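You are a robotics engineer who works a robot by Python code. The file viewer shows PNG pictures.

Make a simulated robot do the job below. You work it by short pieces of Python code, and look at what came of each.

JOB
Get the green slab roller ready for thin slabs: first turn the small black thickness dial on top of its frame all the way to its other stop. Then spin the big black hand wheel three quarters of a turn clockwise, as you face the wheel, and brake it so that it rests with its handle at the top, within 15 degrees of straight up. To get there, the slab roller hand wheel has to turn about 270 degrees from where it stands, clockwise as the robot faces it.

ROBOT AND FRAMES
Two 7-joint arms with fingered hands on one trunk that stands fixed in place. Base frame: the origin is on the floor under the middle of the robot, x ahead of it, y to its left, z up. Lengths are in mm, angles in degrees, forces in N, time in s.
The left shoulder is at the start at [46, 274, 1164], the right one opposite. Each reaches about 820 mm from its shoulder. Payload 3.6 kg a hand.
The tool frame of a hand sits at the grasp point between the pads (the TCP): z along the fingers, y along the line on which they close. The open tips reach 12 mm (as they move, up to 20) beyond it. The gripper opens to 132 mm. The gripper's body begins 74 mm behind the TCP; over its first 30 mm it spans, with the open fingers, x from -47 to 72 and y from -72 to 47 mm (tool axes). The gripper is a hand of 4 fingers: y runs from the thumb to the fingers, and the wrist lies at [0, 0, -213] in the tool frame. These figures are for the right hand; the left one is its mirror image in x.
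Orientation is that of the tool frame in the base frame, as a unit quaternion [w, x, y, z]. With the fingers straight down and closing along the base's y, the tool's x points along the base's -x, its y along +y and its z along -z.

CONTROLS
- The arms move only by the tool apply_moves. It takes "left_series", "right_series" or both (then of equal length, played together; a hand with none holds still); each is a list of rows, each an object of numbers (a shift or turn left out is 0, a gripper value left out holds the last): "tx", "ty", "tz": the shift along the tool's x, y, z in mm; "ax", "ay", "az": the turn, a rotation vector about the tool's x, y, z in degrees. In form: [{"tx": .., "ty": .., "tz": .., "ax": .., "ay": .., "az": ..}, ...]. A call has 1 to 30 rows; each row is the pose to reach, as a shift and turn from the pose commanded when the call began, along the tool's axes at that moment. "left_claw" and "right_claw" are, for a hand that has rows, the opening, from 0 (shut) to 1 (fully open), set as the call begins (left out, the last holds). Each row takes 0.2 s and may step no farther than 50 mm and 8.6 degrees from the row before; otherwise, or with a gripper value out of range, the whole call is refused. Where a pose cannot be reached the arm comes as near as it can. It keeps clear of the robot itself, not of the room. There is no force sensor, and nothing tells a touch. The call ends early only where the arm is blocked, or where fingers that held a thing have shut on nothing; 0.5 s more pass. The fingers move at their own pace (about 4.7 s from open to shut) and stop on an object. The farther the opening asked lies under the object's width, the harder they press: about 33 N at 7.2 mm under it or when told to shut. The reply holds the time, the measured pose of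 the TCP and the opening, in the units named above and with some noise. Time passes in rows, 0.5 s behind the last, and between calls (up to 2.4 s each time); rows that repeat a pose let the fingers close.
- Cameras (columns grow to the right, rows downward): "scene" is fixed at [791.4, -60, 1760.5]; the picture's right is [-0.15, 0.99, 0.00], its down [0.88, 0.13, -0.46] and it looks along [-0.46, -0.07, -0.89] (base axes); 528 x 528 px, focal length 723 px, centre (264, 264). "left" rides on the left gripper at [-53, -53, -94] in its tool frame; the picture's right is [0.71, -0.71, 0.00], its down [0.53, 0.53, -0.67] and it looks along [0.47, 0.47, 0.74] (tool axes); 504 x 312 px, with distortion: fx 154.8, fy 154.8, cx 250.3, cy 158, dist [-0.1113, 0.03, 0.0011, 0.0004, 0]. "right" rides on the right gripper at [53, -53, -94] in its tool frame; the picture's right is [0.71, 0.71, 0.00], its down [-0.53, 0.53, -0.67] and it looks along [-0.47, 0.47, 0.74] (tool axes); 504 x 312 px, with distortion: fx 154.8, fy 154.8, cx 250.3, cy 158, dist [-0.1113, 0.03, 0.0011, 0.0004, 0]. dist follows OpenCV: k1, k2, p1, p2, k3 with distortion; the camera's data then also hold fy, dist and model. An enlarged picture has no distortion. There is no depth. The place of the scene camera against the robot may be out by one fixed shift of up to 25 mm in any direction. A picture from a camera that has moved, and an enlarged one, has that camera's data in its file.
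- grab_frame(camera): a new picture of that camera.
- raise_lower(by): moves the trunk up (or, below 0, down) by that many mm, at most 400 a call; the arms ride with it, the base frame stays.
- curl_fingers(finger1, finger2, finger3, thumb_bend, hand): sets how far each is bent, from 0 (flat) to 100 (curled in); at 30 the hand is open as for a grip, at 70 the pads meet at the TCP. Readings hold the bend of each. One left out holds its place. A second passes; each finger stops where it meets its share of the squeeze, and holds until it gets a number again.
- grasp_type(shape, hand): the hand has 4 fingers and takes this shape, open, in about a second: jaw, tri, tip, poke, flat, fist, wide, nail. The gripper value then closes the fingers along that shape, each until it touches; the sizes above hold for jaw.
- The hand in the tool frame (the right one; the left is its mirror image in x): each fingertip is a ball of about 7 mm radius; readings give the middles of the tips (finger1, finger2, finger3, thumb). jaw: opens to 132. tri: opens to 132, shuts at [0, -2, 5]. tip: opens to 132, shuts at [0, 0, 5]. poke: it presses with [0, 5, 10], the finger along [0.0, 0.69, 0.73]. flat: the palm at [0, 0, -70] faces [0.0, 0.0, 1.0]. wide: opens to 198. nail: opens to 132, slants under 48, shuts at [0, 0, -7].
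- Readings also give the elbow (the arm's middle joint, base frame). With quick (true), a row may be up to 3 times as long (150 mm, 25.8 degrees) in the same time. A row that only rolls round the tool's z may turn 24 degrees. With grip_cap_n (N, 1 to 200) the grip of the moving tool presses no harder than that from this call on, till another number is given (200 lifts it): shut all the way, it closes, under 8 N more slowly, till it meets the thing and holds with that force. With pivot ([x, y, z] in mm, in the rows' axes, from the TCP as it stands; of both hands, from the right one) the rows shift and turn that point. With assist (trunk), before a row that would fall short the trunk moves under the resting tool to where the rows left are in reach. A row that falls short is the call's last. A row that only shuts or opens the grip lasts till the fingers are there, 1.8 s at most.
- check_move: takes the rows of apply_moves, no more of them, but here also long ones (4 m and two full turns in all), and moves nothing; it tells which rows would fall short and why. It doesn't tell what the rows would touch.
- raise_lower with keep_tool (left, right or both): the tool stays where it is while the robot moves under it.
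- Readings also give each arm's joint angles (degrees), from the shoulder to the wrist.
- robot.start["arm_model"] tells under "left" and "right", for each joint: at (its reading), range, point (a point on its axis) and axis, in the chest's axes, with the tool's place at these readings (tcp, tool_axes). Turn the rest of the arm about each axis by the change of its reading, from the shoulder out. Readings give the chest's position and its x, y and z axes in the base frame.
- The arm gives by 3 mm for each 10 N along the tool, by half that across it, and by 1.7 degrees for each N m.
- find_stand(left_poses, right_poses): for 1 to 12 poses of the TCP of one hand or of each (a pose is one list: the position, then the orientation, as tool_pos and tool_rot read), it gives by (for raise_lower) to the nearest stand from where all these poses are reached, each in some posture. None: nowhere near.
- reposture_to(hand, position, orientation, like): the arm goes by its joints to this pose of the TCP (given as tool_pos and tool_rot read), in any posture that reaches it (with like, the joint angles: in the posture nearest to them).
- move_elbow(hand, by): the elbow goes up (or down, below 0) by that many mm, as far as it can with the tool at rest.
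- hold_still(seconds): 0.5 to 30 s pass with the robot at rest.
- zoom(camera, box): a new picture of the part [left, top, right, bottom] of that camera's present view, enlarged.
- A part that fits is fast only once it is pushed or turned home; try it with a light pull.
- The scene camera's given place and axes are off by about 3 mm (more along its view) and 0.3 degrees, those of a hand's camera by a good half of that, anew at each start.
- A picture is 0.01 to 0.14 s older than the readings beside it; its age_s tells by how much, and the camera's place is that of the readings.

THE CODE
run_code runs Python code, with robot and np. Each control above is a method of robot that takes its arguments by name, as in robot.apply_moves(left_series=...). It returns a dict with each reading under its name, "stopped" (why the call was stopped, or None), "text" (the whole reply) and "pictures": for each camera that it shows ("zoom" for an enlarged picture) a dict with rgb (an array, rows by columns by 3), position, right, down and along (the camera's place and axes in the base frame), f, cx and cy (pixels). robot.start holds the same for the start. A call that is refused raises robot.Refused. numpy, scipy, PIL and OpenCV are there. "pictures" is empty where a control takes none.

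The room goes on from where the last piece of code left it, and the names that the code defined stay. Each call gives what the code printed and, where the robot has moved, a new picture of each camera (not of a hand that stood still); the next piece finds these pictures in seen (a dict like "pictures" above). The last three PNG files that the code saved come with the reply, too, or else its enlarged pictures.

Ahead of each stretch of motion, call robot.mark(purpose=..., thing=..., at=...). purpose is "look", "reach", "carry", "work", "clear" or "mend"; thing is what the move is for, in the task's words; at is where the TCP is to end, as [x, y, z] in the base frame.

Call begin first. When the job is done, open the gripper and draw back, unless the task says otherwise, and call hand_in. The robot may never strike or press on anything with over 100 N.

Request:
begin()

```text
The code runs in /workdir/runs/start0.
time_s: 0.0
left_tool_pos: [412.7, 76.0, 1225.8]
left_tool_rot: [-0.001, 0.0, 1.0, 0.0]
left_finger_gap: 132.0
left_shape: jaw
left_bend: [30.0, 30.0, 30.0, 30.0]
left_fingertips: [[-73.1, -0.3, 4.9], [0.1, 73.5, 5.0], [73.3, 0.7, 5.5], [-0.3, -72.2, 5.4]]
left_joint angles: [113.3, 37.5, -57.2, 79.3, -66.8, 115.1, -14.5]
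left_elbow: [320.3, 316.8, 1309.4]
right_tool_pos: [428.0, -317.5, 1208.8]
right_tool_rot: [-0.001, 0.0, 1.0, 0.0]
right_finger_gap: 132.1
right_shape: jaw
right_bend: [30.0, 30.0, 30.0, 30.0]
right_fingertips: [[72.5, 0.4, 4.4], [-0.2, 71.9, 4.6], [-71.7, 0.5, 4.9], [-0.4, -72.9, 4.8]]
right_joint angles: [105.7, 73.4, -63.9, 90.7, 114.6, -115.2, -42.1]
right_elbow: [234.2, -488.1, 1291.8]
trunk travel left (down, up): [-415.0, 261.0]
chest position: [7.9, 0.0, 1138.0]
chest axes: [[0.9994, -0.0002, -0.0332], [0.0002, 1.0, 0.0], [0.0332, 0.0, 0.9994]]
at 0 s; pictures: scene, right, left
```

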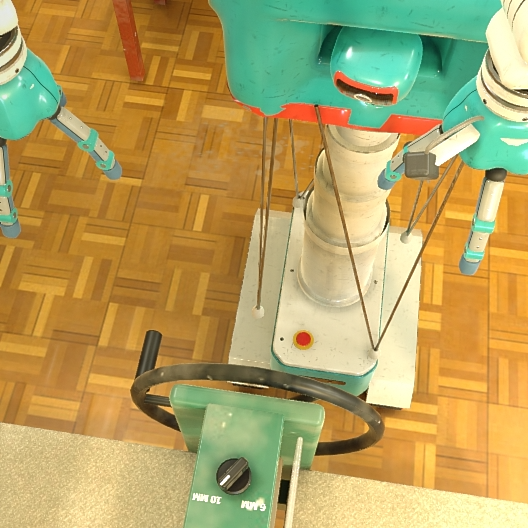

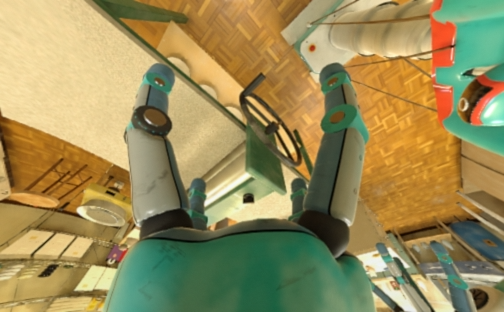

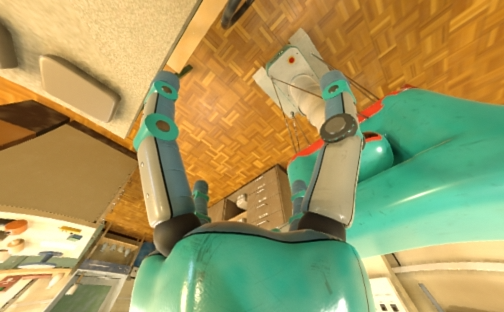

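```python
print(robot.start.keys())
print(robot.start['arm_model'])
for k,p in robot.start['pictures'].items():
    print(k,{a:b for a,b in p.items() if a!='rgb'})
z1=robot.zoom(camera='scene',box=[180,430,290,528])
z2=robot.zoom(camera='scene',box=[110,290,410,528])
z3=robot.zoom(camera='right',box=[205,60,335,220])
print(z1['text'])
```

```text
dict_keys(['stopped', 'text', 'time_s', 'left_tool_pos', 'left_tool_rot', 'left_finger_gap', 'left_shape', 'left_bend', 'left_fingertips', 'left_joint angles', 'left_elbow', 'right_tool_pos', 'right_tool_rot', 'right_finger_gap', 'right_shape', 'right_bend', 'right_fingertips', 'right_joint angles', 'right_elbow', 'trunk travel left (down, up)', 'chest position', 'chest axes', 'pictures', 'arm_model'])
{'left': {'at': [113.28, 37.48, -57.22, 79.32, -66.85, 115.06, -14.5], 'range': [[-66.0, 170.0], [-23.0, 147.0], [-147.0, 147.0], [2.0, 144.0], [-164.0, 164.0], [-115.0, 115.0], [-172.0, 172.0]], 'point': [[18.9, 214.6, 1.5], [37.3, 274.4, 28.3], [118.0, 295.1, 71.1], [307.6, 316.3, 181.2], [351.6, 246.9, 232.2], [393.1, 75.1, 316.6], [395.0, 75.1, 261.6]], 'axis': [[0.0003, -0.9553, -0.2955], [-0.396, -0.2714, 0.8772], [-0.8612, -0.2218, -0.4574], [0.5055, -0.2788, -0.8166], [-0.2124, 0.8771, -0.4309], [0.9677, 0.2501, 0.0321], [-0.0332, 0.0001, 0.9995]], 'slides': [False, False, False, False, False, False, False], 'tcp': [400.2, 75.1, 103.8], 'tool_axes': [[-0.9995, 0.0002, -0.0332], [0.0002, 1.0, -0.0001], [0.0332, -0.0001, -0.9995]]}, 'right': {'at': [105.68, 73.36, -63.86, 90.65, 114.6, -115.23, -42.13], 'range': [[-66.0, 170.0], [-23.0, 147.0], [-147.0, 147.0], [2.0, 144.0], [-164.0, 164.0], [-115.0, 115.0], [-172.0, 172.0]], 'point': [[18.9, -214.5, 1.5], [38.2, -275.0, 25.9], [88.4, -345.1, 62.4], [222.8, -489.4, 160.6],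 [293.2, -449.2, 213.3], [409.2, -317.9, 300.6], [411.1, -317.9, 245.7]], 'axis': [[-0.0003, -0.9553, 0.2955], [0.2711, -0.2846, -0.9195], [0.5357, -0.7491, 0.3897], [-0.5957, -0.0081, 0.8032], [0.5924, 0.6709, 0.4462], [0.7412, -0.6709, 0.0246], [0.0332, 0.0, -0.9995]], 'slides': [False, False, False, False, False, False, False], 'tcp': [416.3, -317.9, 87.9], 'tool_axes': [[-0.9995, 0.0, -0.0332], [0.0, 1.0, 0.0], [0.0332, 0.0, -0.9995]]}}
scene {'position': array([ 791.4,  -60. , 1760.5]), 'right': array([-0.1484,  0.9889,  0.    ]), 'down': array([ 0.8756,  0.1314, -0.4648]), 'along': array([-0.4597, -0.069 , -0.8854]), 'f': 723.0, 'cx': 264.0, 'cy': 264.0, 'age_s': 0.077}
right {'position': array([ 374.1, -371. , 1304.1]), 'right': array([-0.7066,  0.7076,  0.0015]), 'down': array([0.5278, 0.5258, 0.6672]), 'along': array([ 0.4713,  0.4723, -0.7449]), 'f': 154.8, 'cx': 250.3, 'cy': 158.0, 'fy': 154.8, 'dist': array([-0.1113,  0.03  ,  0.0011,  0.0004,  0.    ]), 'model': 'radial', 'age_s': 0.021}
left {'position': array([ 465.8,   21.1, 1321.3]), 'right': array([-7.079e-01, -7.063e-01, -1.000e-04]), 'down': array([-0.5247,  0.5258,  0.6697]), 'along': array([-0.4728,  0.4742, -0.7427]), 'f': 154.8, 'cx': 250.3, 'cy': 158.0, 'fy': 154.8, 'dist': array([-0.1113,  0.03  ,  0.0011,  0.0004,  0.    ]), 'model': 'radial', 'age_s': 0.025}
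4.80 times; it has an f, cx and cy of its own
at 0 s; pictures: 002_zoom.png, 003_zoom.png, 004_zoom.png
```

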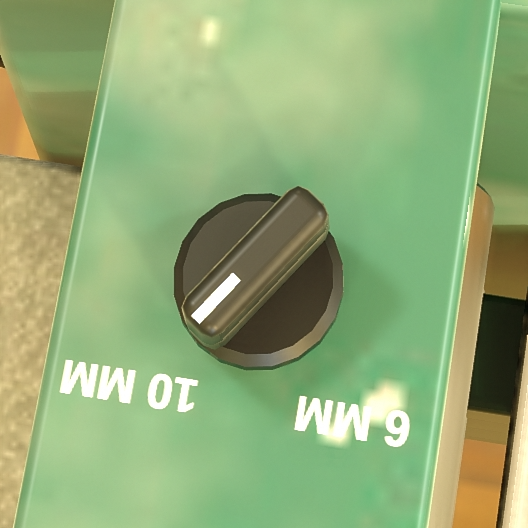

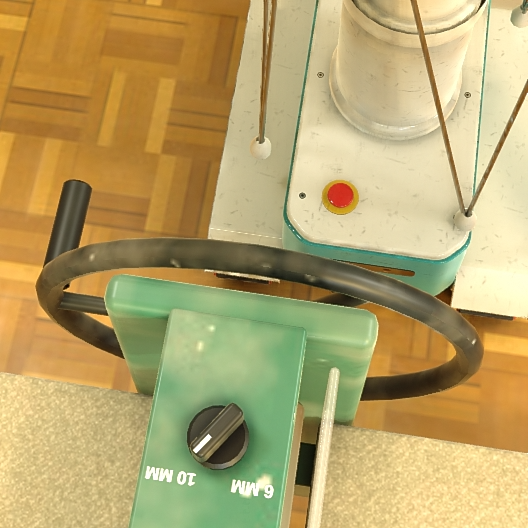

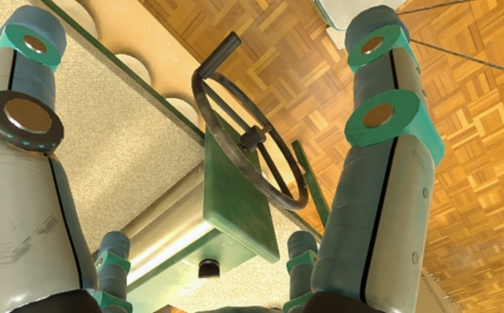

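```python
import cv2
from PIL import Image
from scipy.spatial.transform import Rotation as Rot
from scipy.optimize import least_squares
def Z(cam,box):
    return robot.zoom(camera=cam,box=box)['pictures']['zoom']
def save(p,name,s=2):
    im=Image.fromarray(p['rgb']); im=im.resize((int(im.width*s),int(im.height*s)),Image.LANCZOS); im.save(name)
def ray(p,u,v):
    if 'dist' in p and p.get('dist') is not None:
        K=np.array([[p['f'],0,p['cx']],[0,p.get('fy',p['f']),p['cy']],[0,0,1.]])
        x,y=cv2.undistortPointsIter(np.array([[[u,v]]],float),K,np.array(p['dist'],float),None,None,(3,100,1e-9))[0,0]
    else:
        x=(u-p['cx'])/p['f'];y=(v-p['cy'])/p.get('fy',p['f'])
    d=np.array(p['along'])+x*np.array(p['right'])+y*np.array(p['down'])
    return np.array(p['position'],float),d/np.linalg.norm(d)
def proj(p,P):
    P=np.atleast_2d(P)-np.array(p['position'])
    M=np.array([p['right'],p['down'],p['along']])
    c=P@np.linalg.inv(M)
    x=c[:,0]/c[:,2];y=c[:,1]/c[:,2]
    if 'dist' in p and p.get('dist') is not None:
        k1,k2,p1,p2,k3=p['dist'];r2=x*x+y*y;f=1+k1*r2+k2*r2**2+k3*r2**3
        x,y=x*f+2*p1*x*y+p2*(r2+2*x*x),y*f+p1*(r2+2*y*y)+2*p2*x*y
    return np.c_[p['cx']+p['f']*x,p['cy']+p.get('fy',p['f'])*y]
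def tri(*rs):
    A=np.zeros((3,3));b=np.zeros(3)
    for o,d in rs:
        M=np.eye(3)-np.outer(d,d);A+=M;b+=M@o
    P=np.linalg.solve(A,b)
    return P,[np.linalg.norm(np.cross(P-o,d)) for o,d in rs]
def onplane(r,n,c):
    o,d=r;n=np.array(n,float);return o+d*(c-n@o)/(n@d)
np.set_printoptions(precision=2,suppress=True)
S1=z1['pictures']['zoom'];S2=z2['pictures']['zoom'];R1=z3['pictures']['zoom']
for p in (S1,S2,R1): print({a:b for a,b in p.items() if a!='rgb'},p['rgb'].shape)
R2=Z('right',[230,66,310,126]); R3=Z('right',[230,112,314,172]); R4=Z('right',[215,160,299,212])
save(R2,'a.png');save(R3,'b.png');save(R4,'c.png')
```

```text
{'position': array([ 791.4,  -60. , 1760.5]), 'right': array([-0.15,  0.99,  0.  ]), 'down': array([ 0.88,  0.13, -0.46]), 'along': array([-0.46, -0.07, -0.89]), 'f': 3470.3, 'cx': 403.2, 'cy': -739.2, 'age_s': 0.077} (528, 528, 3)
{'position': array([ 791.4,  -60. , 1760.5]), 'right': array([-0.15,  0.99,  0.  ]), 'down': array([ 0.88,  0.13, -0.46]), 'along': array([-0.46, -0.07, -0.89]), 'f': 1272.4, 'cx': 271.0, 'cy': 63.4, 'age_s': 0.077} (528, 528, 3)
{'position': array([ 374.1, -371. , 1304.1]), 'right': array([-0.71,  0.71,  0.  ]), 'down': array([0.53, 0.53, 0.67]), 'along': array([ 0.47,  0.47, -0.74]), 'f': 283.5, 'cx': 212.3, 'cy': 193.5, 'age_s': 0.021} (313, 504, 3)
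at 0 s; pictures: a.png, b.png, c.png
```

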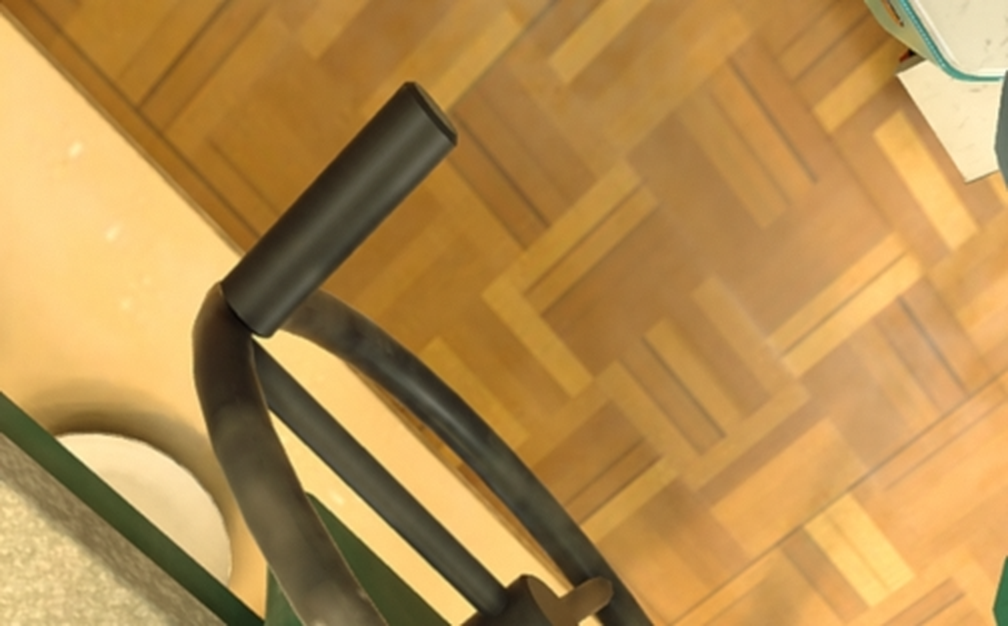

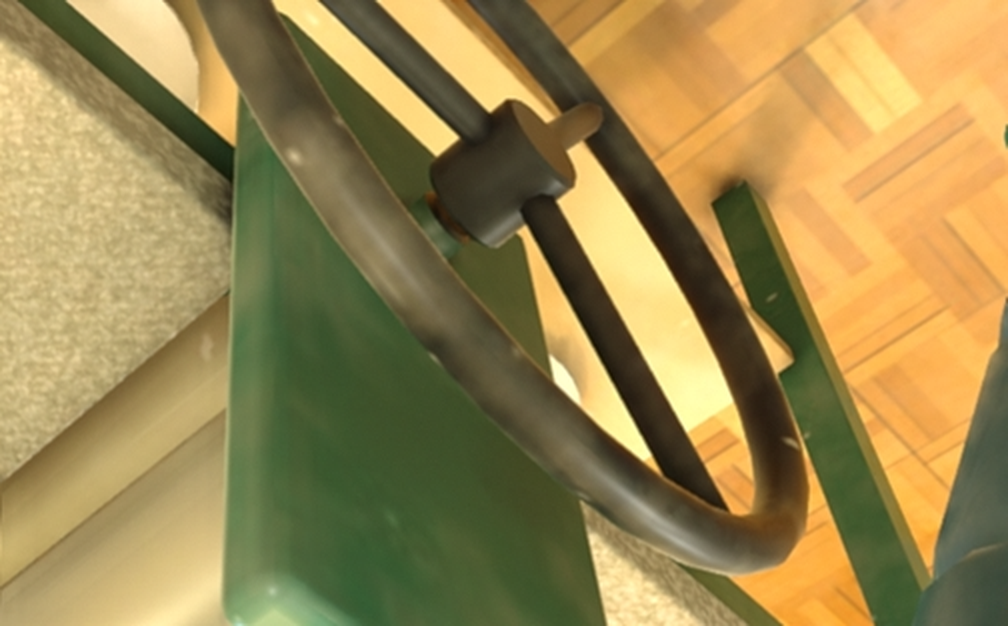

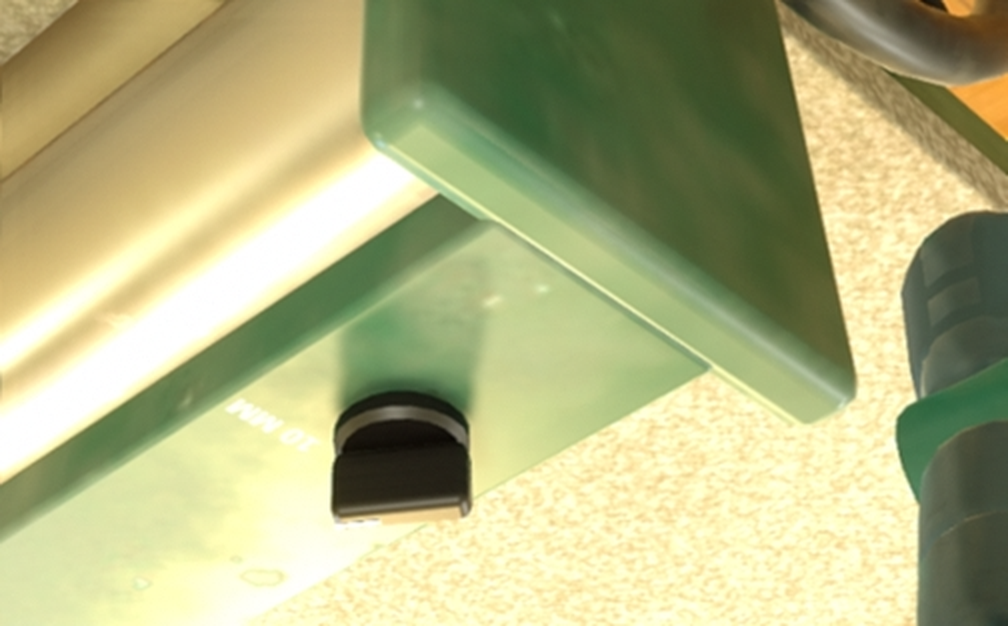

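```python
st=robot.start
def Rq(q): return Rot.from_quat([q[1],q[2],q[3],q[0]]).as_matrix()
def qR(R):
    q=Rot.from_matrix(R).as_quat(); return [float(q[3]),float(q[0]),float(q[1]),float(q[2])]
S0=st['pictures']['scene'];R0=st['pictures']['right'];L0=st['pictures']['left']
for h in ('left','right'):
    T=np.array(st[h+'_fingertips'])@Rq(st[h+'_tool_rot']).T+np.array(st[h+'_tool_pos'])
    print(h,T,proj(S0,T))
Sa=Z('scene',[0,130,132,262]);Sb=Z('scene',[365,155,497,287])
save(Sa,'a.png');save(Sb,'b.png')
L1=Z('left',[200,0,290,56]);save(L1,'c.png')
```

```text
left [[ 485.79   75.7  1220.75]
 [ 412.59  149.5  1220.8 ]
 [ 339.39   76.7  1220.45]
 [ 412.99    3.8  1220.4 ]] [[477.18 265.35]
 [562.73 203.58]
 [480.18 128.51]
 [397.12 183.76]]
right [[ 355.49 -317.1  1204.55]
 [ 428.19 -245.6  1204.2 ]
 [ 499.69 -317.   1203.76]
 [ 428.39 -390.4  1204.  ]] [[ 71.07 104.18]
 [124.59 173.86]
 [ 27.55 229.93]
 [-25.11 155.32]]
at 0 s; pictures: a.png, b.png, c.png
```

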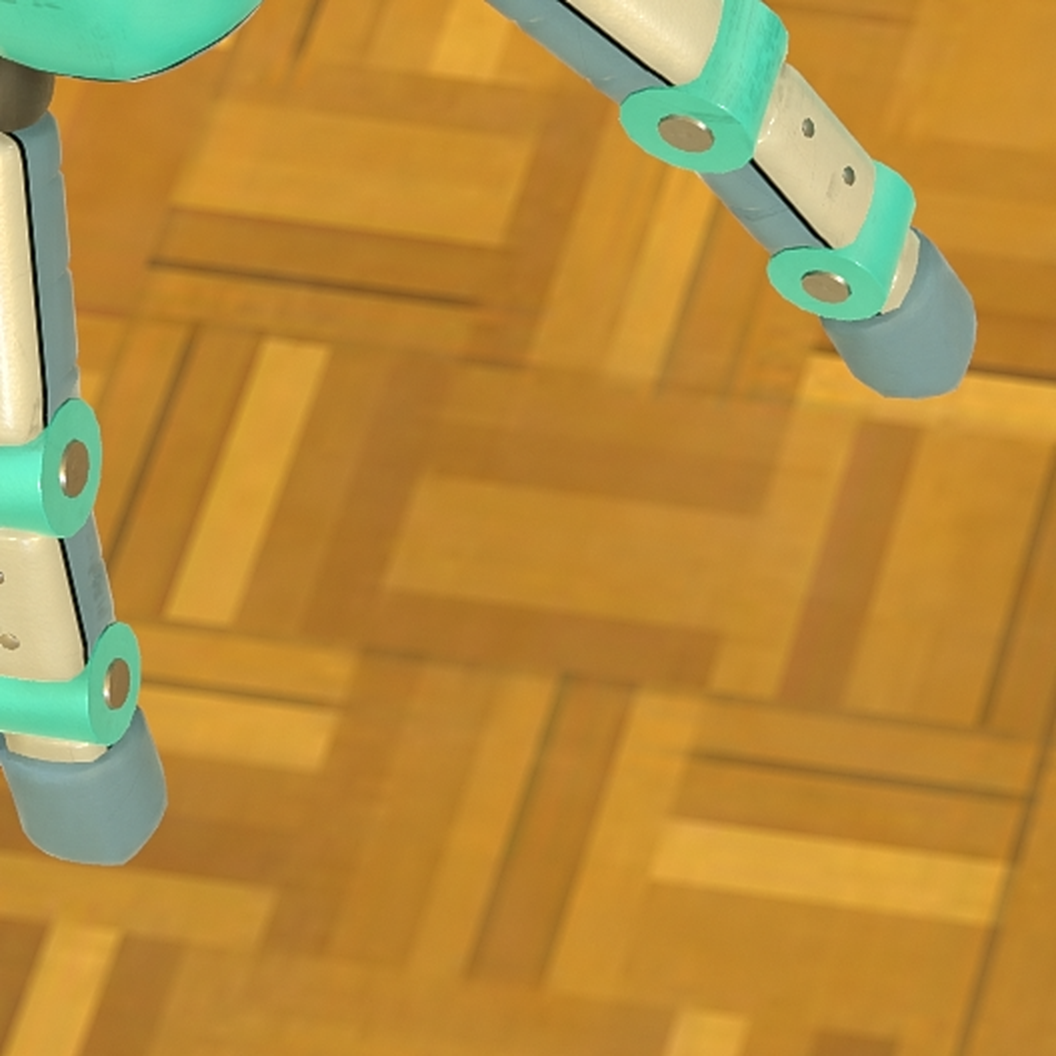

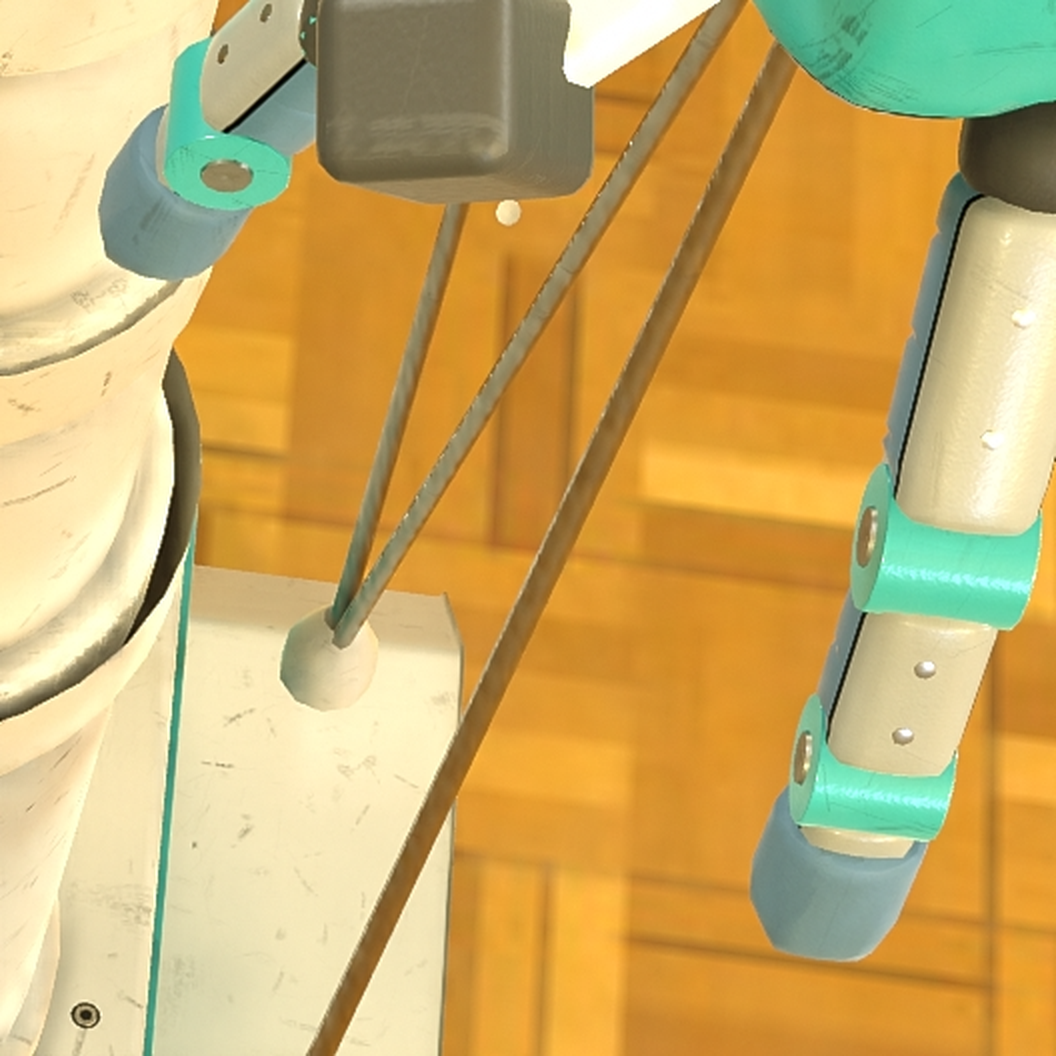

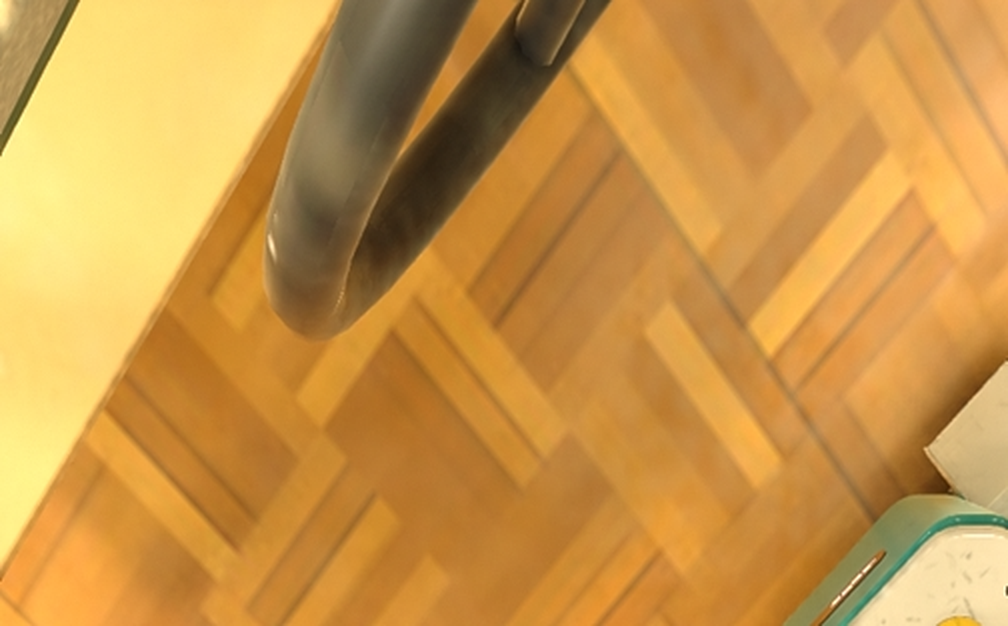

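```python
Rb=Z('right',[275,15,355,75]);Lb=Z('left',[245,25,335,85]);Sc=Z('scene',[220,215,430,425])
save(Rb,'a.png');save(Lb,'b.png');save(Sc,'c.png')
```

```text
at 0 s; pictures: a.png, b.png, c.png
```

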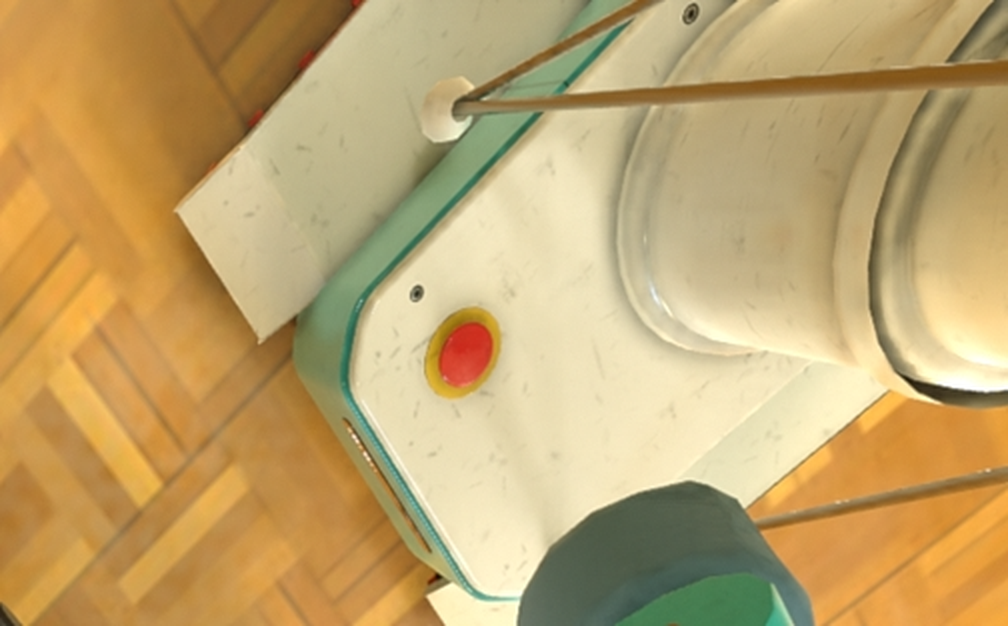

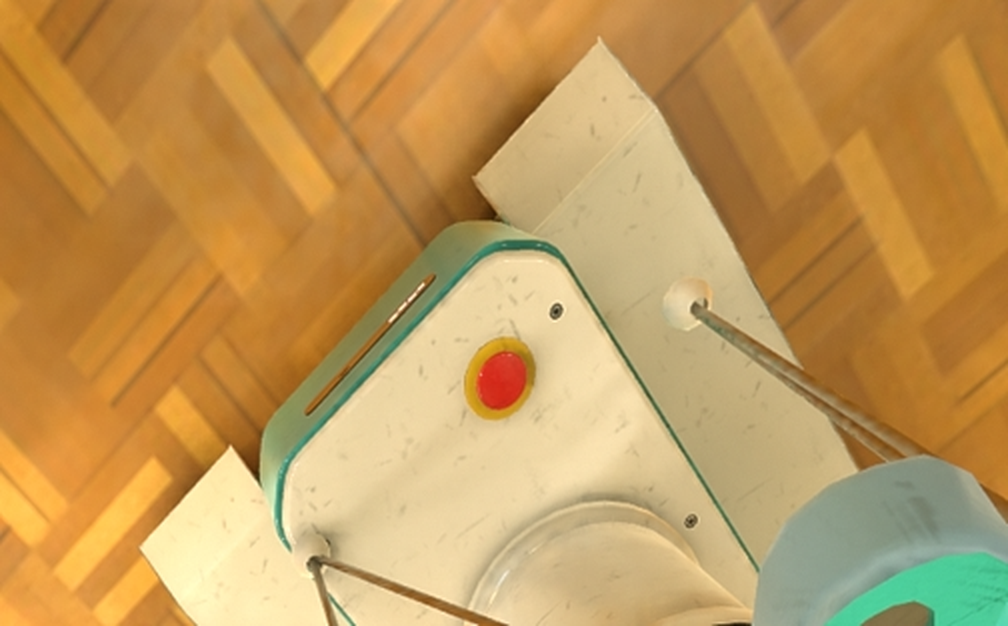

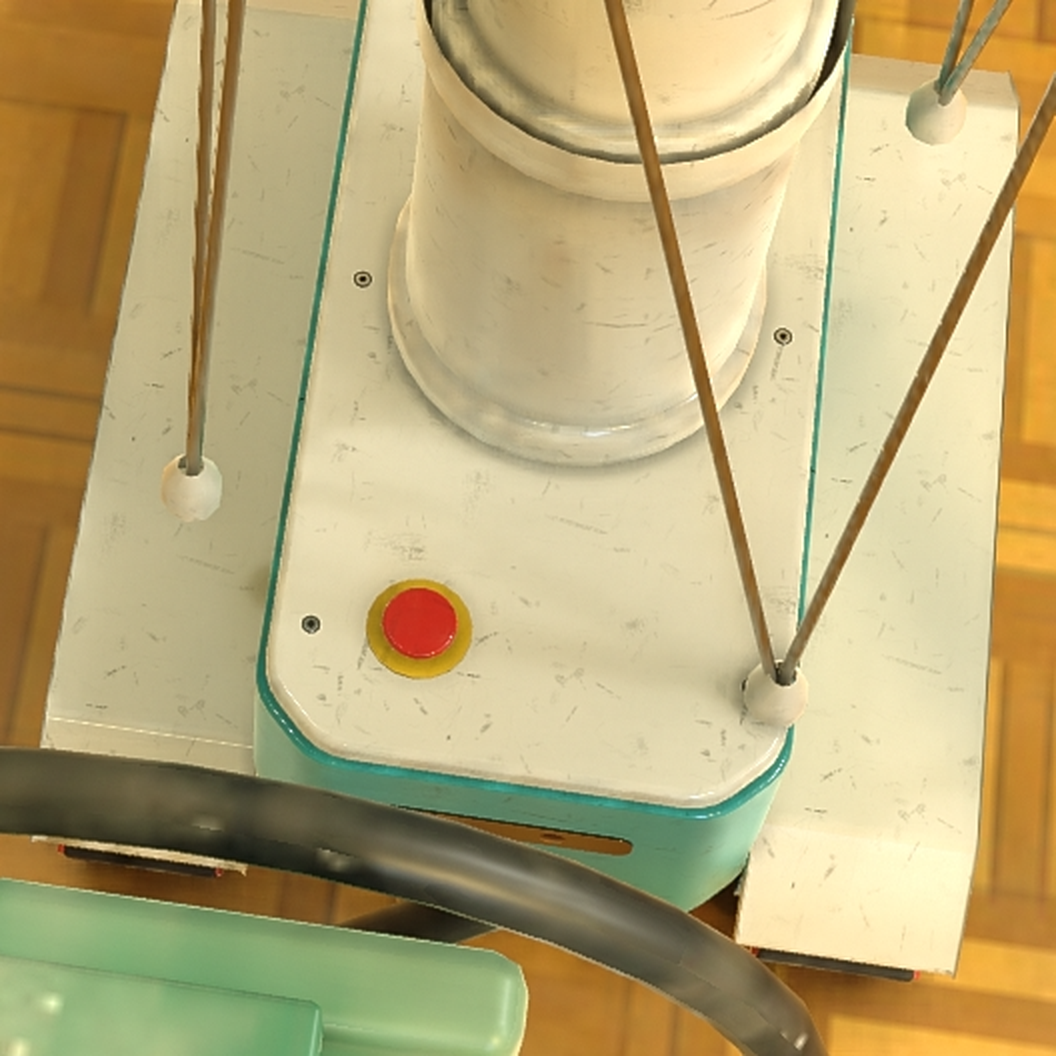

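```python
def adj(p,x):
    q=dict(p);R=Rot.from_rotvec(np.radians(x[3:6])).as_matrix()
    q['position']=np.array(p['position'])+x[:3]
    for k in('right','down','along'): q[k]=R@np.array(p[k])
    return q
h=lambda u,v:(u/2,v/2)
known=[(Sa,h(915,342),[428.19,-245.6,1204.2]),(Sa,h(92,808),[499.69,-317,1203.76]),(Sb,h(160,220),[412.99,3.8,1220.4]),(Sb,h(825,902),[485.79,75.7,1220.75])]
obs={
'estop':[('s',Sc,h(420,622)),('r',Rb,h(466,355)),('l',Lb,h(502,380))],
'screw1':[('s',Sc,h(311,624)),('r',Rb,h(417,293)),('l',Lb,h(556,311))],
'screw2':[('s',Sc,h(363,279)),('r',Rb,h(690,13)),('l',Lb,h(690,521))],
'ball':[('s',Sc,h(191,488)),('r',Rb,h(448,109)),('l',Lb,h(687,304))],
'cornerL':[('s',Sc,h(955,975)),('l',Lb,h(140,548))],
'cornerR':[('s',Sc,h(31,840)),('r',Rb,h(175,210)),('l',Lb,h(600,37))],
'cornerR2':[('s',Sc,h(247,874)),('r',Rb,h(260,344)),('l',Lb,h(473,178))],
'hend':[('s',S2,(77.5,186)),('r',R2,h(434,113))],
'dialtop':[('s',S1,(254,262)),('r',R4,h(401,517))],
'mark':[('s',S1,(216,298)),('r',R4,h(360,522))],
'beamR':[('s',S2,(171,309)),('r',R4,h(490,220))],
'beamL':[('s',S2,(307,328)),('r',R4,h(711,369))],
'txt10':[('s',S1,(129,386)),('r',R4,h(272,426))],
}
names=list(obs)
P0=np.array([tri(*[ray(p,*uv) for c,p,uv in obs[n]])[0] for n in names])
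def res(x):
    c={'s':x[0:6],'r':x[6:12],'l':x[12:18]};P=x[18:].reshape(-1,3)
    r=list(c['s']/[15,15,15,.3,.3,.3])+list(c['r']/[1.8,1.8,1.8,.18,.18,.18])+list(c['l']/[1.8,1.8,1.8,.18,.18,.18])
    for p,uv,X in known: r+=list((proj(adj(p,c['s']),X)[0]-uv)/p['f']*723/1.5)
    for n,X in zip(names,P):
        for cc,p,uv in obs[n]: r+=list((proj(adj(p,c[cc]),X)[0]-uv)/p['f']/0.0012)
    return np.array(r)
sol=least_squares(res,np.r_[np.zeros(18),P0.ravel()])
print(sol.x[:18].reshape(3,6));print(sol.fun[18:])
PP=dict(zip(names,sol.x[18:].reshape(-1,3)))
C=np.linalg.inv(sol.jac.T@sol.jac);sd=np.sqrt(np.diag(C))
for i,n in enumerate(names):print(n,PP[n],sd[18+3*i:21+3*i])
cs,cr,cl=sol.x[:18].reshape(3,6)
```

```text
[[-5.12  7.4  -6.08  0.19  0.02 -0.05]
 [-1.15  0.58  0.59  0.04  0.01  0.07]
 [ 0.01 -0.25 -0.   -0.05 -0.01  0.01]]
[-1.7   0.42  1.02 -0.65  1.38  0.79 -0.48 -0.99  0.05 -0.02 -0.16  0.04
  0.1   0.14  0.11 -0.02 -0.16  0.03  0.11  0.11 -0.07  0.13  0.    0.02
  0.06  0.08  0.14 -0.07  0.14 -0.06 -0.13 -0.23  0.18  0.01  0.09 -0.08
 -0.11  0.16 -0.18  0.11  0.21  0.23  0.05 -0.35  0.23 -0.16 -0.38 -0.33
  0.02 -0.01 -0.01 -0.    0.49 -0.3  -0.38 -0.04  0.54 -0.32 -0.42 -0.04
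 -0.29  0.19  0.2   0.02 -0.94  0.79  0.73  0.07 -0.18  0.09  0.14  0.01]
estop [172.2  -49.17 237.29] [ 3.97  2.69 11.75]
screw1 [176.74 -97.39 228.16] [ 3.93  2.54 11.85]
screw2 [ -1.23 -97.28 224.4 ] [ 5.76  2.69 12.64]
ball [ 119.33 -160.69  229.63] [ 4.44  2.48 12.02]
cornerL [241.39 225.79  59.74] [ 5.86  5.73 24.07]
cornerR [ 246.12 -220.19   74.84] [ 3.73  2.75 14.47]
cornerR2 [ 246.72 -114.91   76.18] [ 3.73  2.74 14.45]
hend [ 425.4  -260.28  803.82] [1.54 1.42 4.26]
dialtop [ 650.25  -99.53 1066.46] [1.2  1.08 2.35]
mark [ 658.16 -105.58 1066.99] [1.21 1.08 2.35]
beamR [ 581.52 -139.28 1039.17] [1.16 1.07 2.34]
beamL [ 581.54  -60.76 1039.14] [1.19 1.11 2.44]
txt10 [ 673.05 -122.27 1040.78] [1.25 1.1  2.45]
at 0 s; pictures: none, as the robot has not moved
```

```python
Sd=Z('scene',[120,320,240,440]);Se=Z('scene',[280,355,400,475])
save(Sd,'a.png');save(Se,'b.png')
Sf=Z('scene',[208,450,260,502]);save(Sf,'c.png')
```

```text
at 0 s; pictures: a.png, b.png, c.png
```

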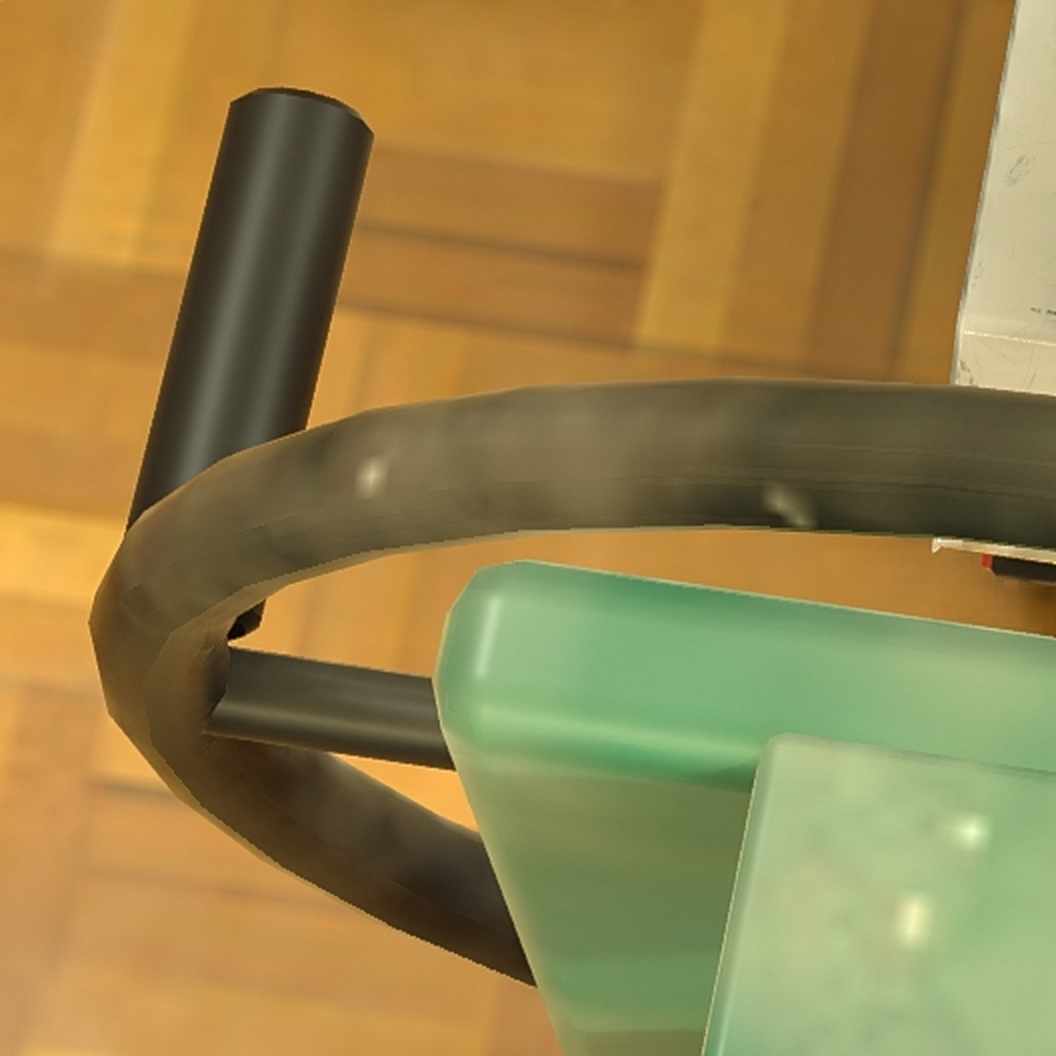

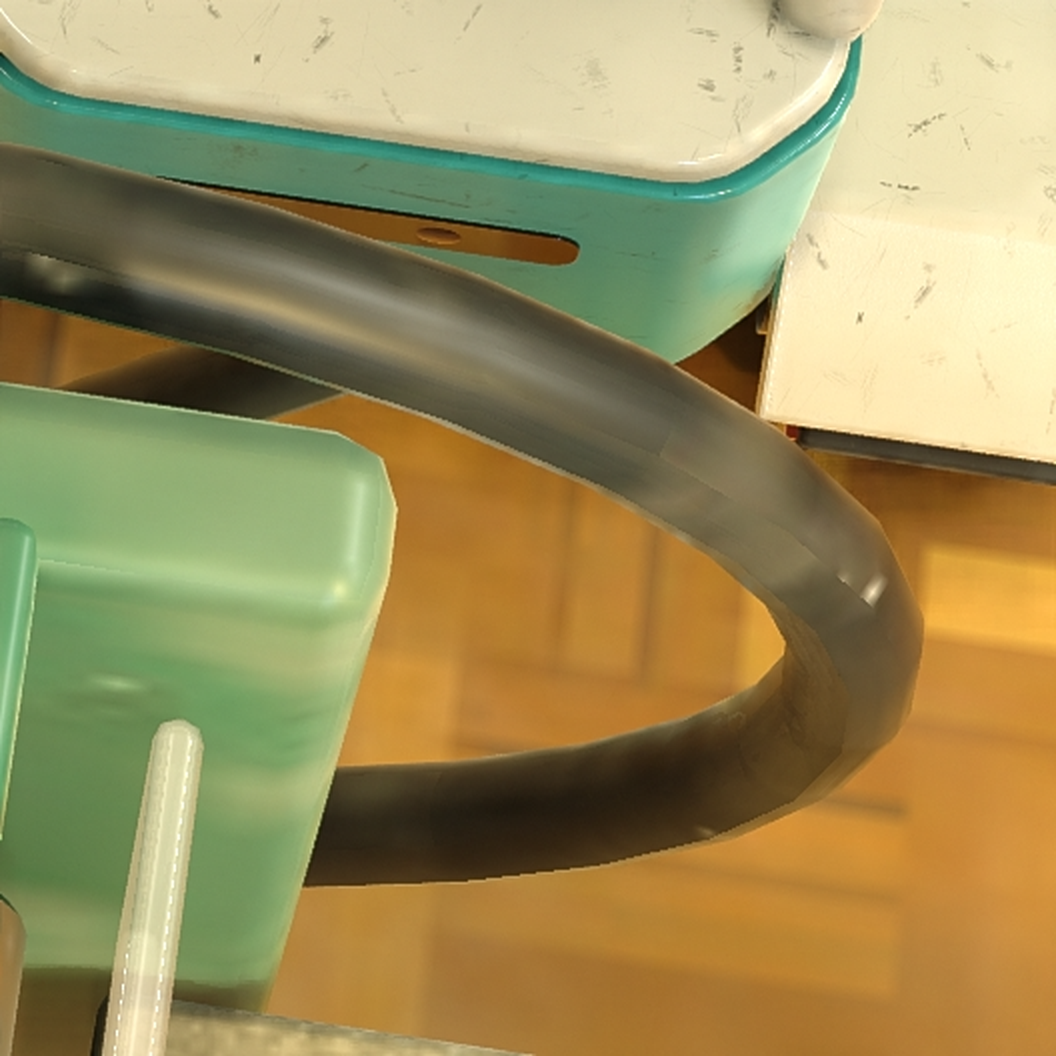

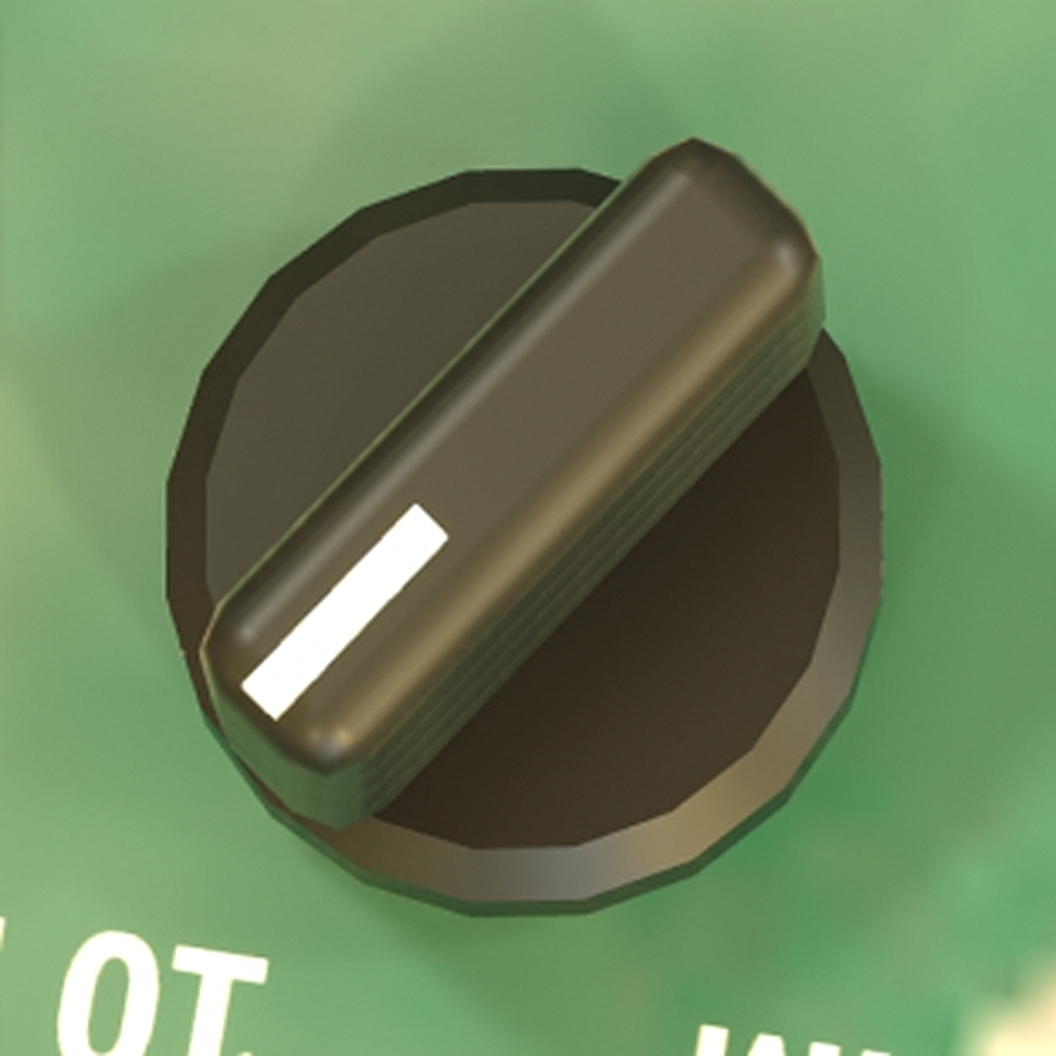

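```python
cc={'s':cs,'r':cr,'l':cl}
edge=[('s',Sd,[(220,460),(370,409),(540,387),(740,377),(900,382),(700,526),(530,531),(390,551),(270,585),(91,620),(108,710),(180,800),(280,868),(400,930),(520,981),(450,821),(370,779)]),
('s',Se,[(100,163),(400,250),(560,315),(680,368),(800,445),(880,525),(922,630),(900,735),(800,808),(680,847),(520,877),(350,885),(400,764),(570,747),(700,712),(740,580),(600,487),(440,422),(100,321)]),
('r',R2,[(193,340),(205,420),(240,510),(300,482),(330,550),(380,325),(440,378),(500,440),(560,510),(620,590),(400,405),(460,465),(520,535)]),
('r',R3,[(215,40),(300,50),(380,172),(460,275),(520,345),(620,445),(280,160),(360,272),(450,375),(530,455),(680,562),(750,573),(808,500),(780,380),(730,270),(660,170),(600,85),(700,340),(650,240),(745,440)]),
('l',L1,[(310,90),(280,180),(265,260),(310,340),(380,302),(470,185),(560,70),(450,50),(410,135),(440,108)])]
rays=[ray(adj(p,cc[c]),*h(*uv)) for c,p,l in edge for uv in l]
th=np.radians(np.arange(0,360,.25))
def circ(x):
    yaw=np.radians(x[5]) if len(x)>5 else 0
    e=np.array([-np.sin(yaw),np.cos(yaw),0])
    return x[:3]+x[3]*(np.outer(np.cos(th),e)+np.outer(np.sin(th),[0,0,1]))
def rs(x):
    Cc=circ(x)
    return [np.min(np.linalg.norm(np.cross(Cc-o,d),axis=1))-x[4] for o,d in rays]
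s=least_squares(rs,[520,-100,805,160,10,0],loss='soft_l1');print(s.x,np.array(s.fun))
wh=s.x
# hub
for uv in [(541,142),(595,115)]:
    print('hub',onplane(ray(adj(R3,cr),*h(*uv)),[0,1,0],wh[1]))
# handle
he=[('s',Sd,[(229,110),(180,310),(135,505),(372,140),(340,285),(308,425)]),('r',R2,[(400,88),(310,187),(225,280),(455,148),(365,240),(278,330)])]
hr=[ray(adj(p,cc[c]),*h(*uv)) for c,p,l in he for uv in l]
def rh(x):
    out=[]
    for o,d in hr:
        n=np.cross(d,[1,0,0]);n/=np.linalg.norm(n);out.append(abs(n@(np.array([0,x[0],x[1]])-o))-x[2])
    return out
s=least_squares(rh,[-260,804,12]);print('handle',s.x,s.fun)
print('handle base',onplane(ray(adj(R2,cr),*h(245,310)),[0,0,1],s.x[1]))
A=adj(Sf,cs)
f=lambda u,v,z:onplane(ray(A,*h(u,v)),[0,0,1],z)
a=f(432,520,1066.5);b=f(259,701,1066.5);print(a,b,np.degrees(np.arctan2(*(b-a)[[1,0]])))
a=f(650,158,1063);b=f(218,605,1063);print(a,b,np.degrees(np.arctan2(*(b-a)[[1,0]])))
a2=f(815,285,1063);b2=f(365,760,1063);print(a2,b2,np.degrees(np.arctan2(*(b2-a2)[[1,0]])))
print('disc',f(166,535,1045),f(884,535,1045),f(525,168,1045),f(525,902,1045))
print('bar ends',f(765,185,1063),f(255,730,1063))
for uv in [(401,393),(401,406),(401,420),(401,447),(401,512),(401,522)]:
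    o,d=ray(adj(R4,cr),*h(*uv)); n=np.array([d[0],d[1],0]);n/=np.linalg.norm(n)
    print(uv,[onplane((o,d),n,n@[650,-99.5,0]-r)[2].round(1) for r in (18,16,6,0)])
```

```text
[519.41 -99.77 803.63 160.48   9.82  -0.05] [ 0.19  0.31 -0.13  0.12  0.1  -0.26 -0.51 -0.43 -0.87 -0.23 -0.03  0.17
 -0.21 -0.25 -0.05 -0.03 -0.06 -0.05 -0.33 -0.76 -0.13 -0.05 -0.05 -0.11
  0.96  0.18 -0.17  0.43  0.19 -0.37 -0.62 -0.43  0.23 -0.3   0.15  0.21
 -0.23 -0.19  0.08 -0.12 -2.14  0.24 -0.5  -1.25 -2.01 -3.19  0.65  2.01
  3.59 -0.35  0.17  0.41  0.58  0.32 -0.36  0.54  0.39 -0.29 -0.29  0.22
 -0.37 -0.15  0.89  2.98  0.59  1.26  2.27 -0.05  0.25 -1.39 -1.33 -0.66
  1.45  1.68 -0.27  0.38  0.86  0.46 -1.09]
hub [506.94 -99.77 803.41]
hub [484.53 -99.77 812.63]
handle [-260.11  802.65   11.63] [ 0.12  0.2  -0.13 -0.09  0.12  0.16  0.32 -0.1  -0.42 -0.05 -0.14  0.  ]
handle base [ 508.35 -260.38  802.65]
[ 653.78 -102.77 1066.5 ] [ 662.92 -109.2  1066.5 ] -35.146622005549666
[ 635.32  -95.78 1063.  ] [ 658.34 -112.11 1063.  ] -35.3458709704378
[ 639.94  -87.25 1063.  ] [ 664.16 -104.24 1063.  ] -35.04139442648651
disc [ 652.19 -116.66 1045.  ] [ 647.16  -83.09 1045.  ] [ 632.74 -102.74 1045.  ] [ 666.23  -97.08 1045.  ]
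bar ends [ 635.75  -90.28 1063.  ] [ 663.59 -109.45 1063.  ]
(401, 393) [np.float64(1043.8), np.float64(1042.4), np.float64(1035.3), np.float64(1031.1)]
(401, 406) [np.float64(1047.5), np.float64(1046.2), np.float64(1039.2), np.float64(1035.0)]
(401, 420) [np.float64(1051.5), np.float64(1050.2), np.float64(1043.3), np.float64(1039.2)]
(401, 447) [np.float64(1059.0), np.float64(1057.7), np.float64(1051.1), np.float64(1047.1)]
(401, 512) [np.float64(1076.4), np.float64(1075.1), np.float64(1068.9), np.float64(1065.2)]
(401, 522) [np.float64(1078.9), np.float64(1077.7), np.float64(1071.6), np.float64(1067.9)]
at 0 s; pictures: none, as the robot has not moved
```

```python
Rdown=np.diag([-1.,1,-1])
def Rz(a): return Rot.from_euler('z',a,degrees=True).as_matrix()
def Ry(a): return Rot.from_euler('y',a,degrees=True).as_matrix()
def Rx(a): return Rot.from_euler('x',a,degrees=True).as_matrix()
def Rdial(phi,t): return Rz(phi)@Ry(-t)@Rdown
D=np.array([649.6,-99.8,1064.])
def pose(p,R): return [float(v) for v in p]+qR(R)
for t in (0,5,10,15,20,25,30):
    ps=[pose(D,Rdial(f,t)) for f in(-35,0,38)]+[pose(D+[0,0,35],Rdial(f,t)) for f in(-35,38)]
    r=robot.find_stand(right_poses=ps);print(t,Rdial(0,t)[:,2],r['text'])
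W=np.array([519.4,-99.8,803.2])
def hp(a,x=455): # a: clockwise degrees from 3 o'clock as the robot faces it
    a=np.radians(a);return np.array([x,W[1]-160.3*np.cos(a),W[2]-160.3*np.sin(a)])
for t in (90,75,60):
    ps=[pose(hp(a),Rdial(0,t)) for a in range(0,271,30)]
    print(t,robot.find_stand(right_poses=ps)['text'])
print(r)
```

```text
0 [ 0.  0. -1.] by: None
5 [ 0.09  0.   -1.  ] by: None
10 [ 0.17  0.   -0.98] by: None
15 [ 0.26  0.   -0.97] by: None
20 [ 0.34  0.   -0.94] by: None
25 [ 0.42  0.   -0.91] by: None
30 [ 0.5   0.   -0.87] by: 100.0
90 by: -100.0
75 by: -100.0
60 by: -100.0
{'stopped': None, 'text': 'by: 100.0', 'by': 100.0, 'pictures': {}}
at 0 s; pictures: scene
```

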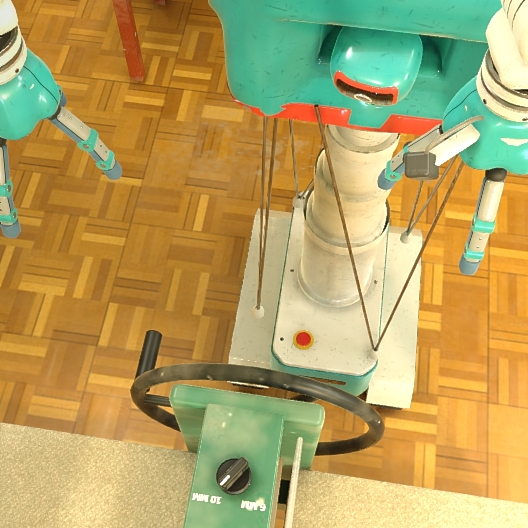

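```python
AM=st['arm_model']['right']
def fk(q,chest_p=None,chest_ax=None,M=AM,all=False):
    cp=np.array(st['chest position'] if chest_p is None else chest_p);ca=np.array(st['chest axes'] if chest_ax is None else chest_ax).T
    R=np.eye(3);t=np.zeros(3);pts=[]
    for i in range(7):
        a=np.array(M['axis'][i]);a=a/np.linalg.norm(a);p=np.array(M['point'][i])
        pts.append(ca@(R@p+t)+cp)
        Ri=Rot.from_rotvec(a*np.radians(q[i]-M['at'][i])).as_matrix()
        t=R@(p-Ri@p)+t;R=R@Ri
    P=ca@(R@np.array(M['tcp'])+t)+cp;Rt=ca@R@np.array(M['tool_axes']).T
    return (P,Rt,pts) if all else (P,Rt)
q0=np.array(st['right_joint angles'])
P,Rt,pts=fk(q0,all=True);print(P,Rt,np.array(pts))
for e in (2,10,20,30,40,60,90):
    q=q0.copy();q[3]=e;_,_,pts=fk(q,all=True);print(e,np.linalg.norm(pts[5]-pts[1]))
def rows(p0,R0,poses):
    out=[]
    for p,R in poses:
        t=R0.T@(np.array(p)-p0);a=np.degrees(Rot.from_matrix(R0.T@R).as_rotvec())
        out.append(dict(zip(('tx','ty','tz','ax','ay','az'),[float(v) for v in np.r_[t,a]])))
    return out
pc=np.array(st['right_tool_pos']);Rc=Rq(st['right_tool_rot'])
def Rt_(az,t,yaw): # tool leaning by t toward azimuth az, yawed by yaw
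    return Rz(az)@Ry(-t)@Rz(-az)@Rz(yaw)@Rdown
G=np.array([649.6,-99.8,1059.])
for t in (10,14,18,22):
    ps=[]
    for f,dz in((-35,30),(-35,0),(0,0),(38,0),(38,30)):
        R=Rt_(f+15,t,f);ps.append((G+[0,0,dz]-7*R[:,2],R))
    r=robot.check_move(right_series=rows(pc,Rc,ps));print(t,r['text'])
print(r)
```

```text
[ 426.72 -318.1  1211.96] [[-1.  0.  0.]
 [ 0.  1. -0.]
 [-0. -0. -1.]] [[  26.8  -214.5  1138.87]
 [  46.88 -275.01 1162.62]
 [  98.19 -345.15 1197.45]
 [ 235.62 -489.57 1291.16]
 [ 307.74 -449.35 1341.46]
 [ 426.61 -318.03 1424.77]
 [ 426.7  -318.04 1369.84]]
2 600.8347067776303
10 602.7131877920876
20 600.9388964558343
30 594.5985646278469
40 583.740777869925
60 548.8393733454358
90 465.7698205411364
10 right hand would fall short: row 1, 2, 4, 5 (row 1: the arm is stretched; short by 14.0 mm and 1.0 degrees; the last pose is in reach with the trunk moved by 100.0 mm; with assist the robot looks for a place from which the rows are in reach)
right fingertips at the last pose, as now bent (base frame): [[592.0, -144.0, 1081.0], [604.0, -44.0, 1097.0], [705.0, -57.0, 1106.0], [694.0, -158.0, 1090.0]]
14 every row is in reach
right fingertips at the last pose, as now bent (base frame): [[593.0, -143.0, 1077.0], [604.0, -44.0, 1098.0], [704.0, -58.0, 1110.0], [694.0, -158.0, 1089.0]]
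18 every row is in reach
right fingertips at the last pose, as now bent (base frame): [[594.0, -142.0, 1072.0], [603.0, -45.0, 1099.0], [703.0, -59.0, 1115.0], [694.0, -157.0, 1088.0]]
22 every row is in reach
right fingertips at the last pose, as now bent (base frame): [[595.0, -141.0, 1067.0], [603.0, -45.0, 1100.0], [702.0, -61.0, 1120.0], [694.0, -157.0, 1086.0]]
{'stopped': None, 'text': 'every row is in reach\nright fingertips at the last pose, as now bent (base frame): [[595.0, -141.0, 1067.0], [603.0, -45.0, 1100.0], [702.0, -61.0, 1120.0], [694.0, -157.0, 1086.0]]', 'every row is in reach': '', 'right fingertips at the last pose, as now bent (base frame)': [[595.0, -141.0, 1067.0], [603.0, -45.0, 1100.0], [702.0, -61.0, 1120.0], [694.0, -157.0, 1086.0]], 'pictures': {}}
at 0 s; pictures: scene
```

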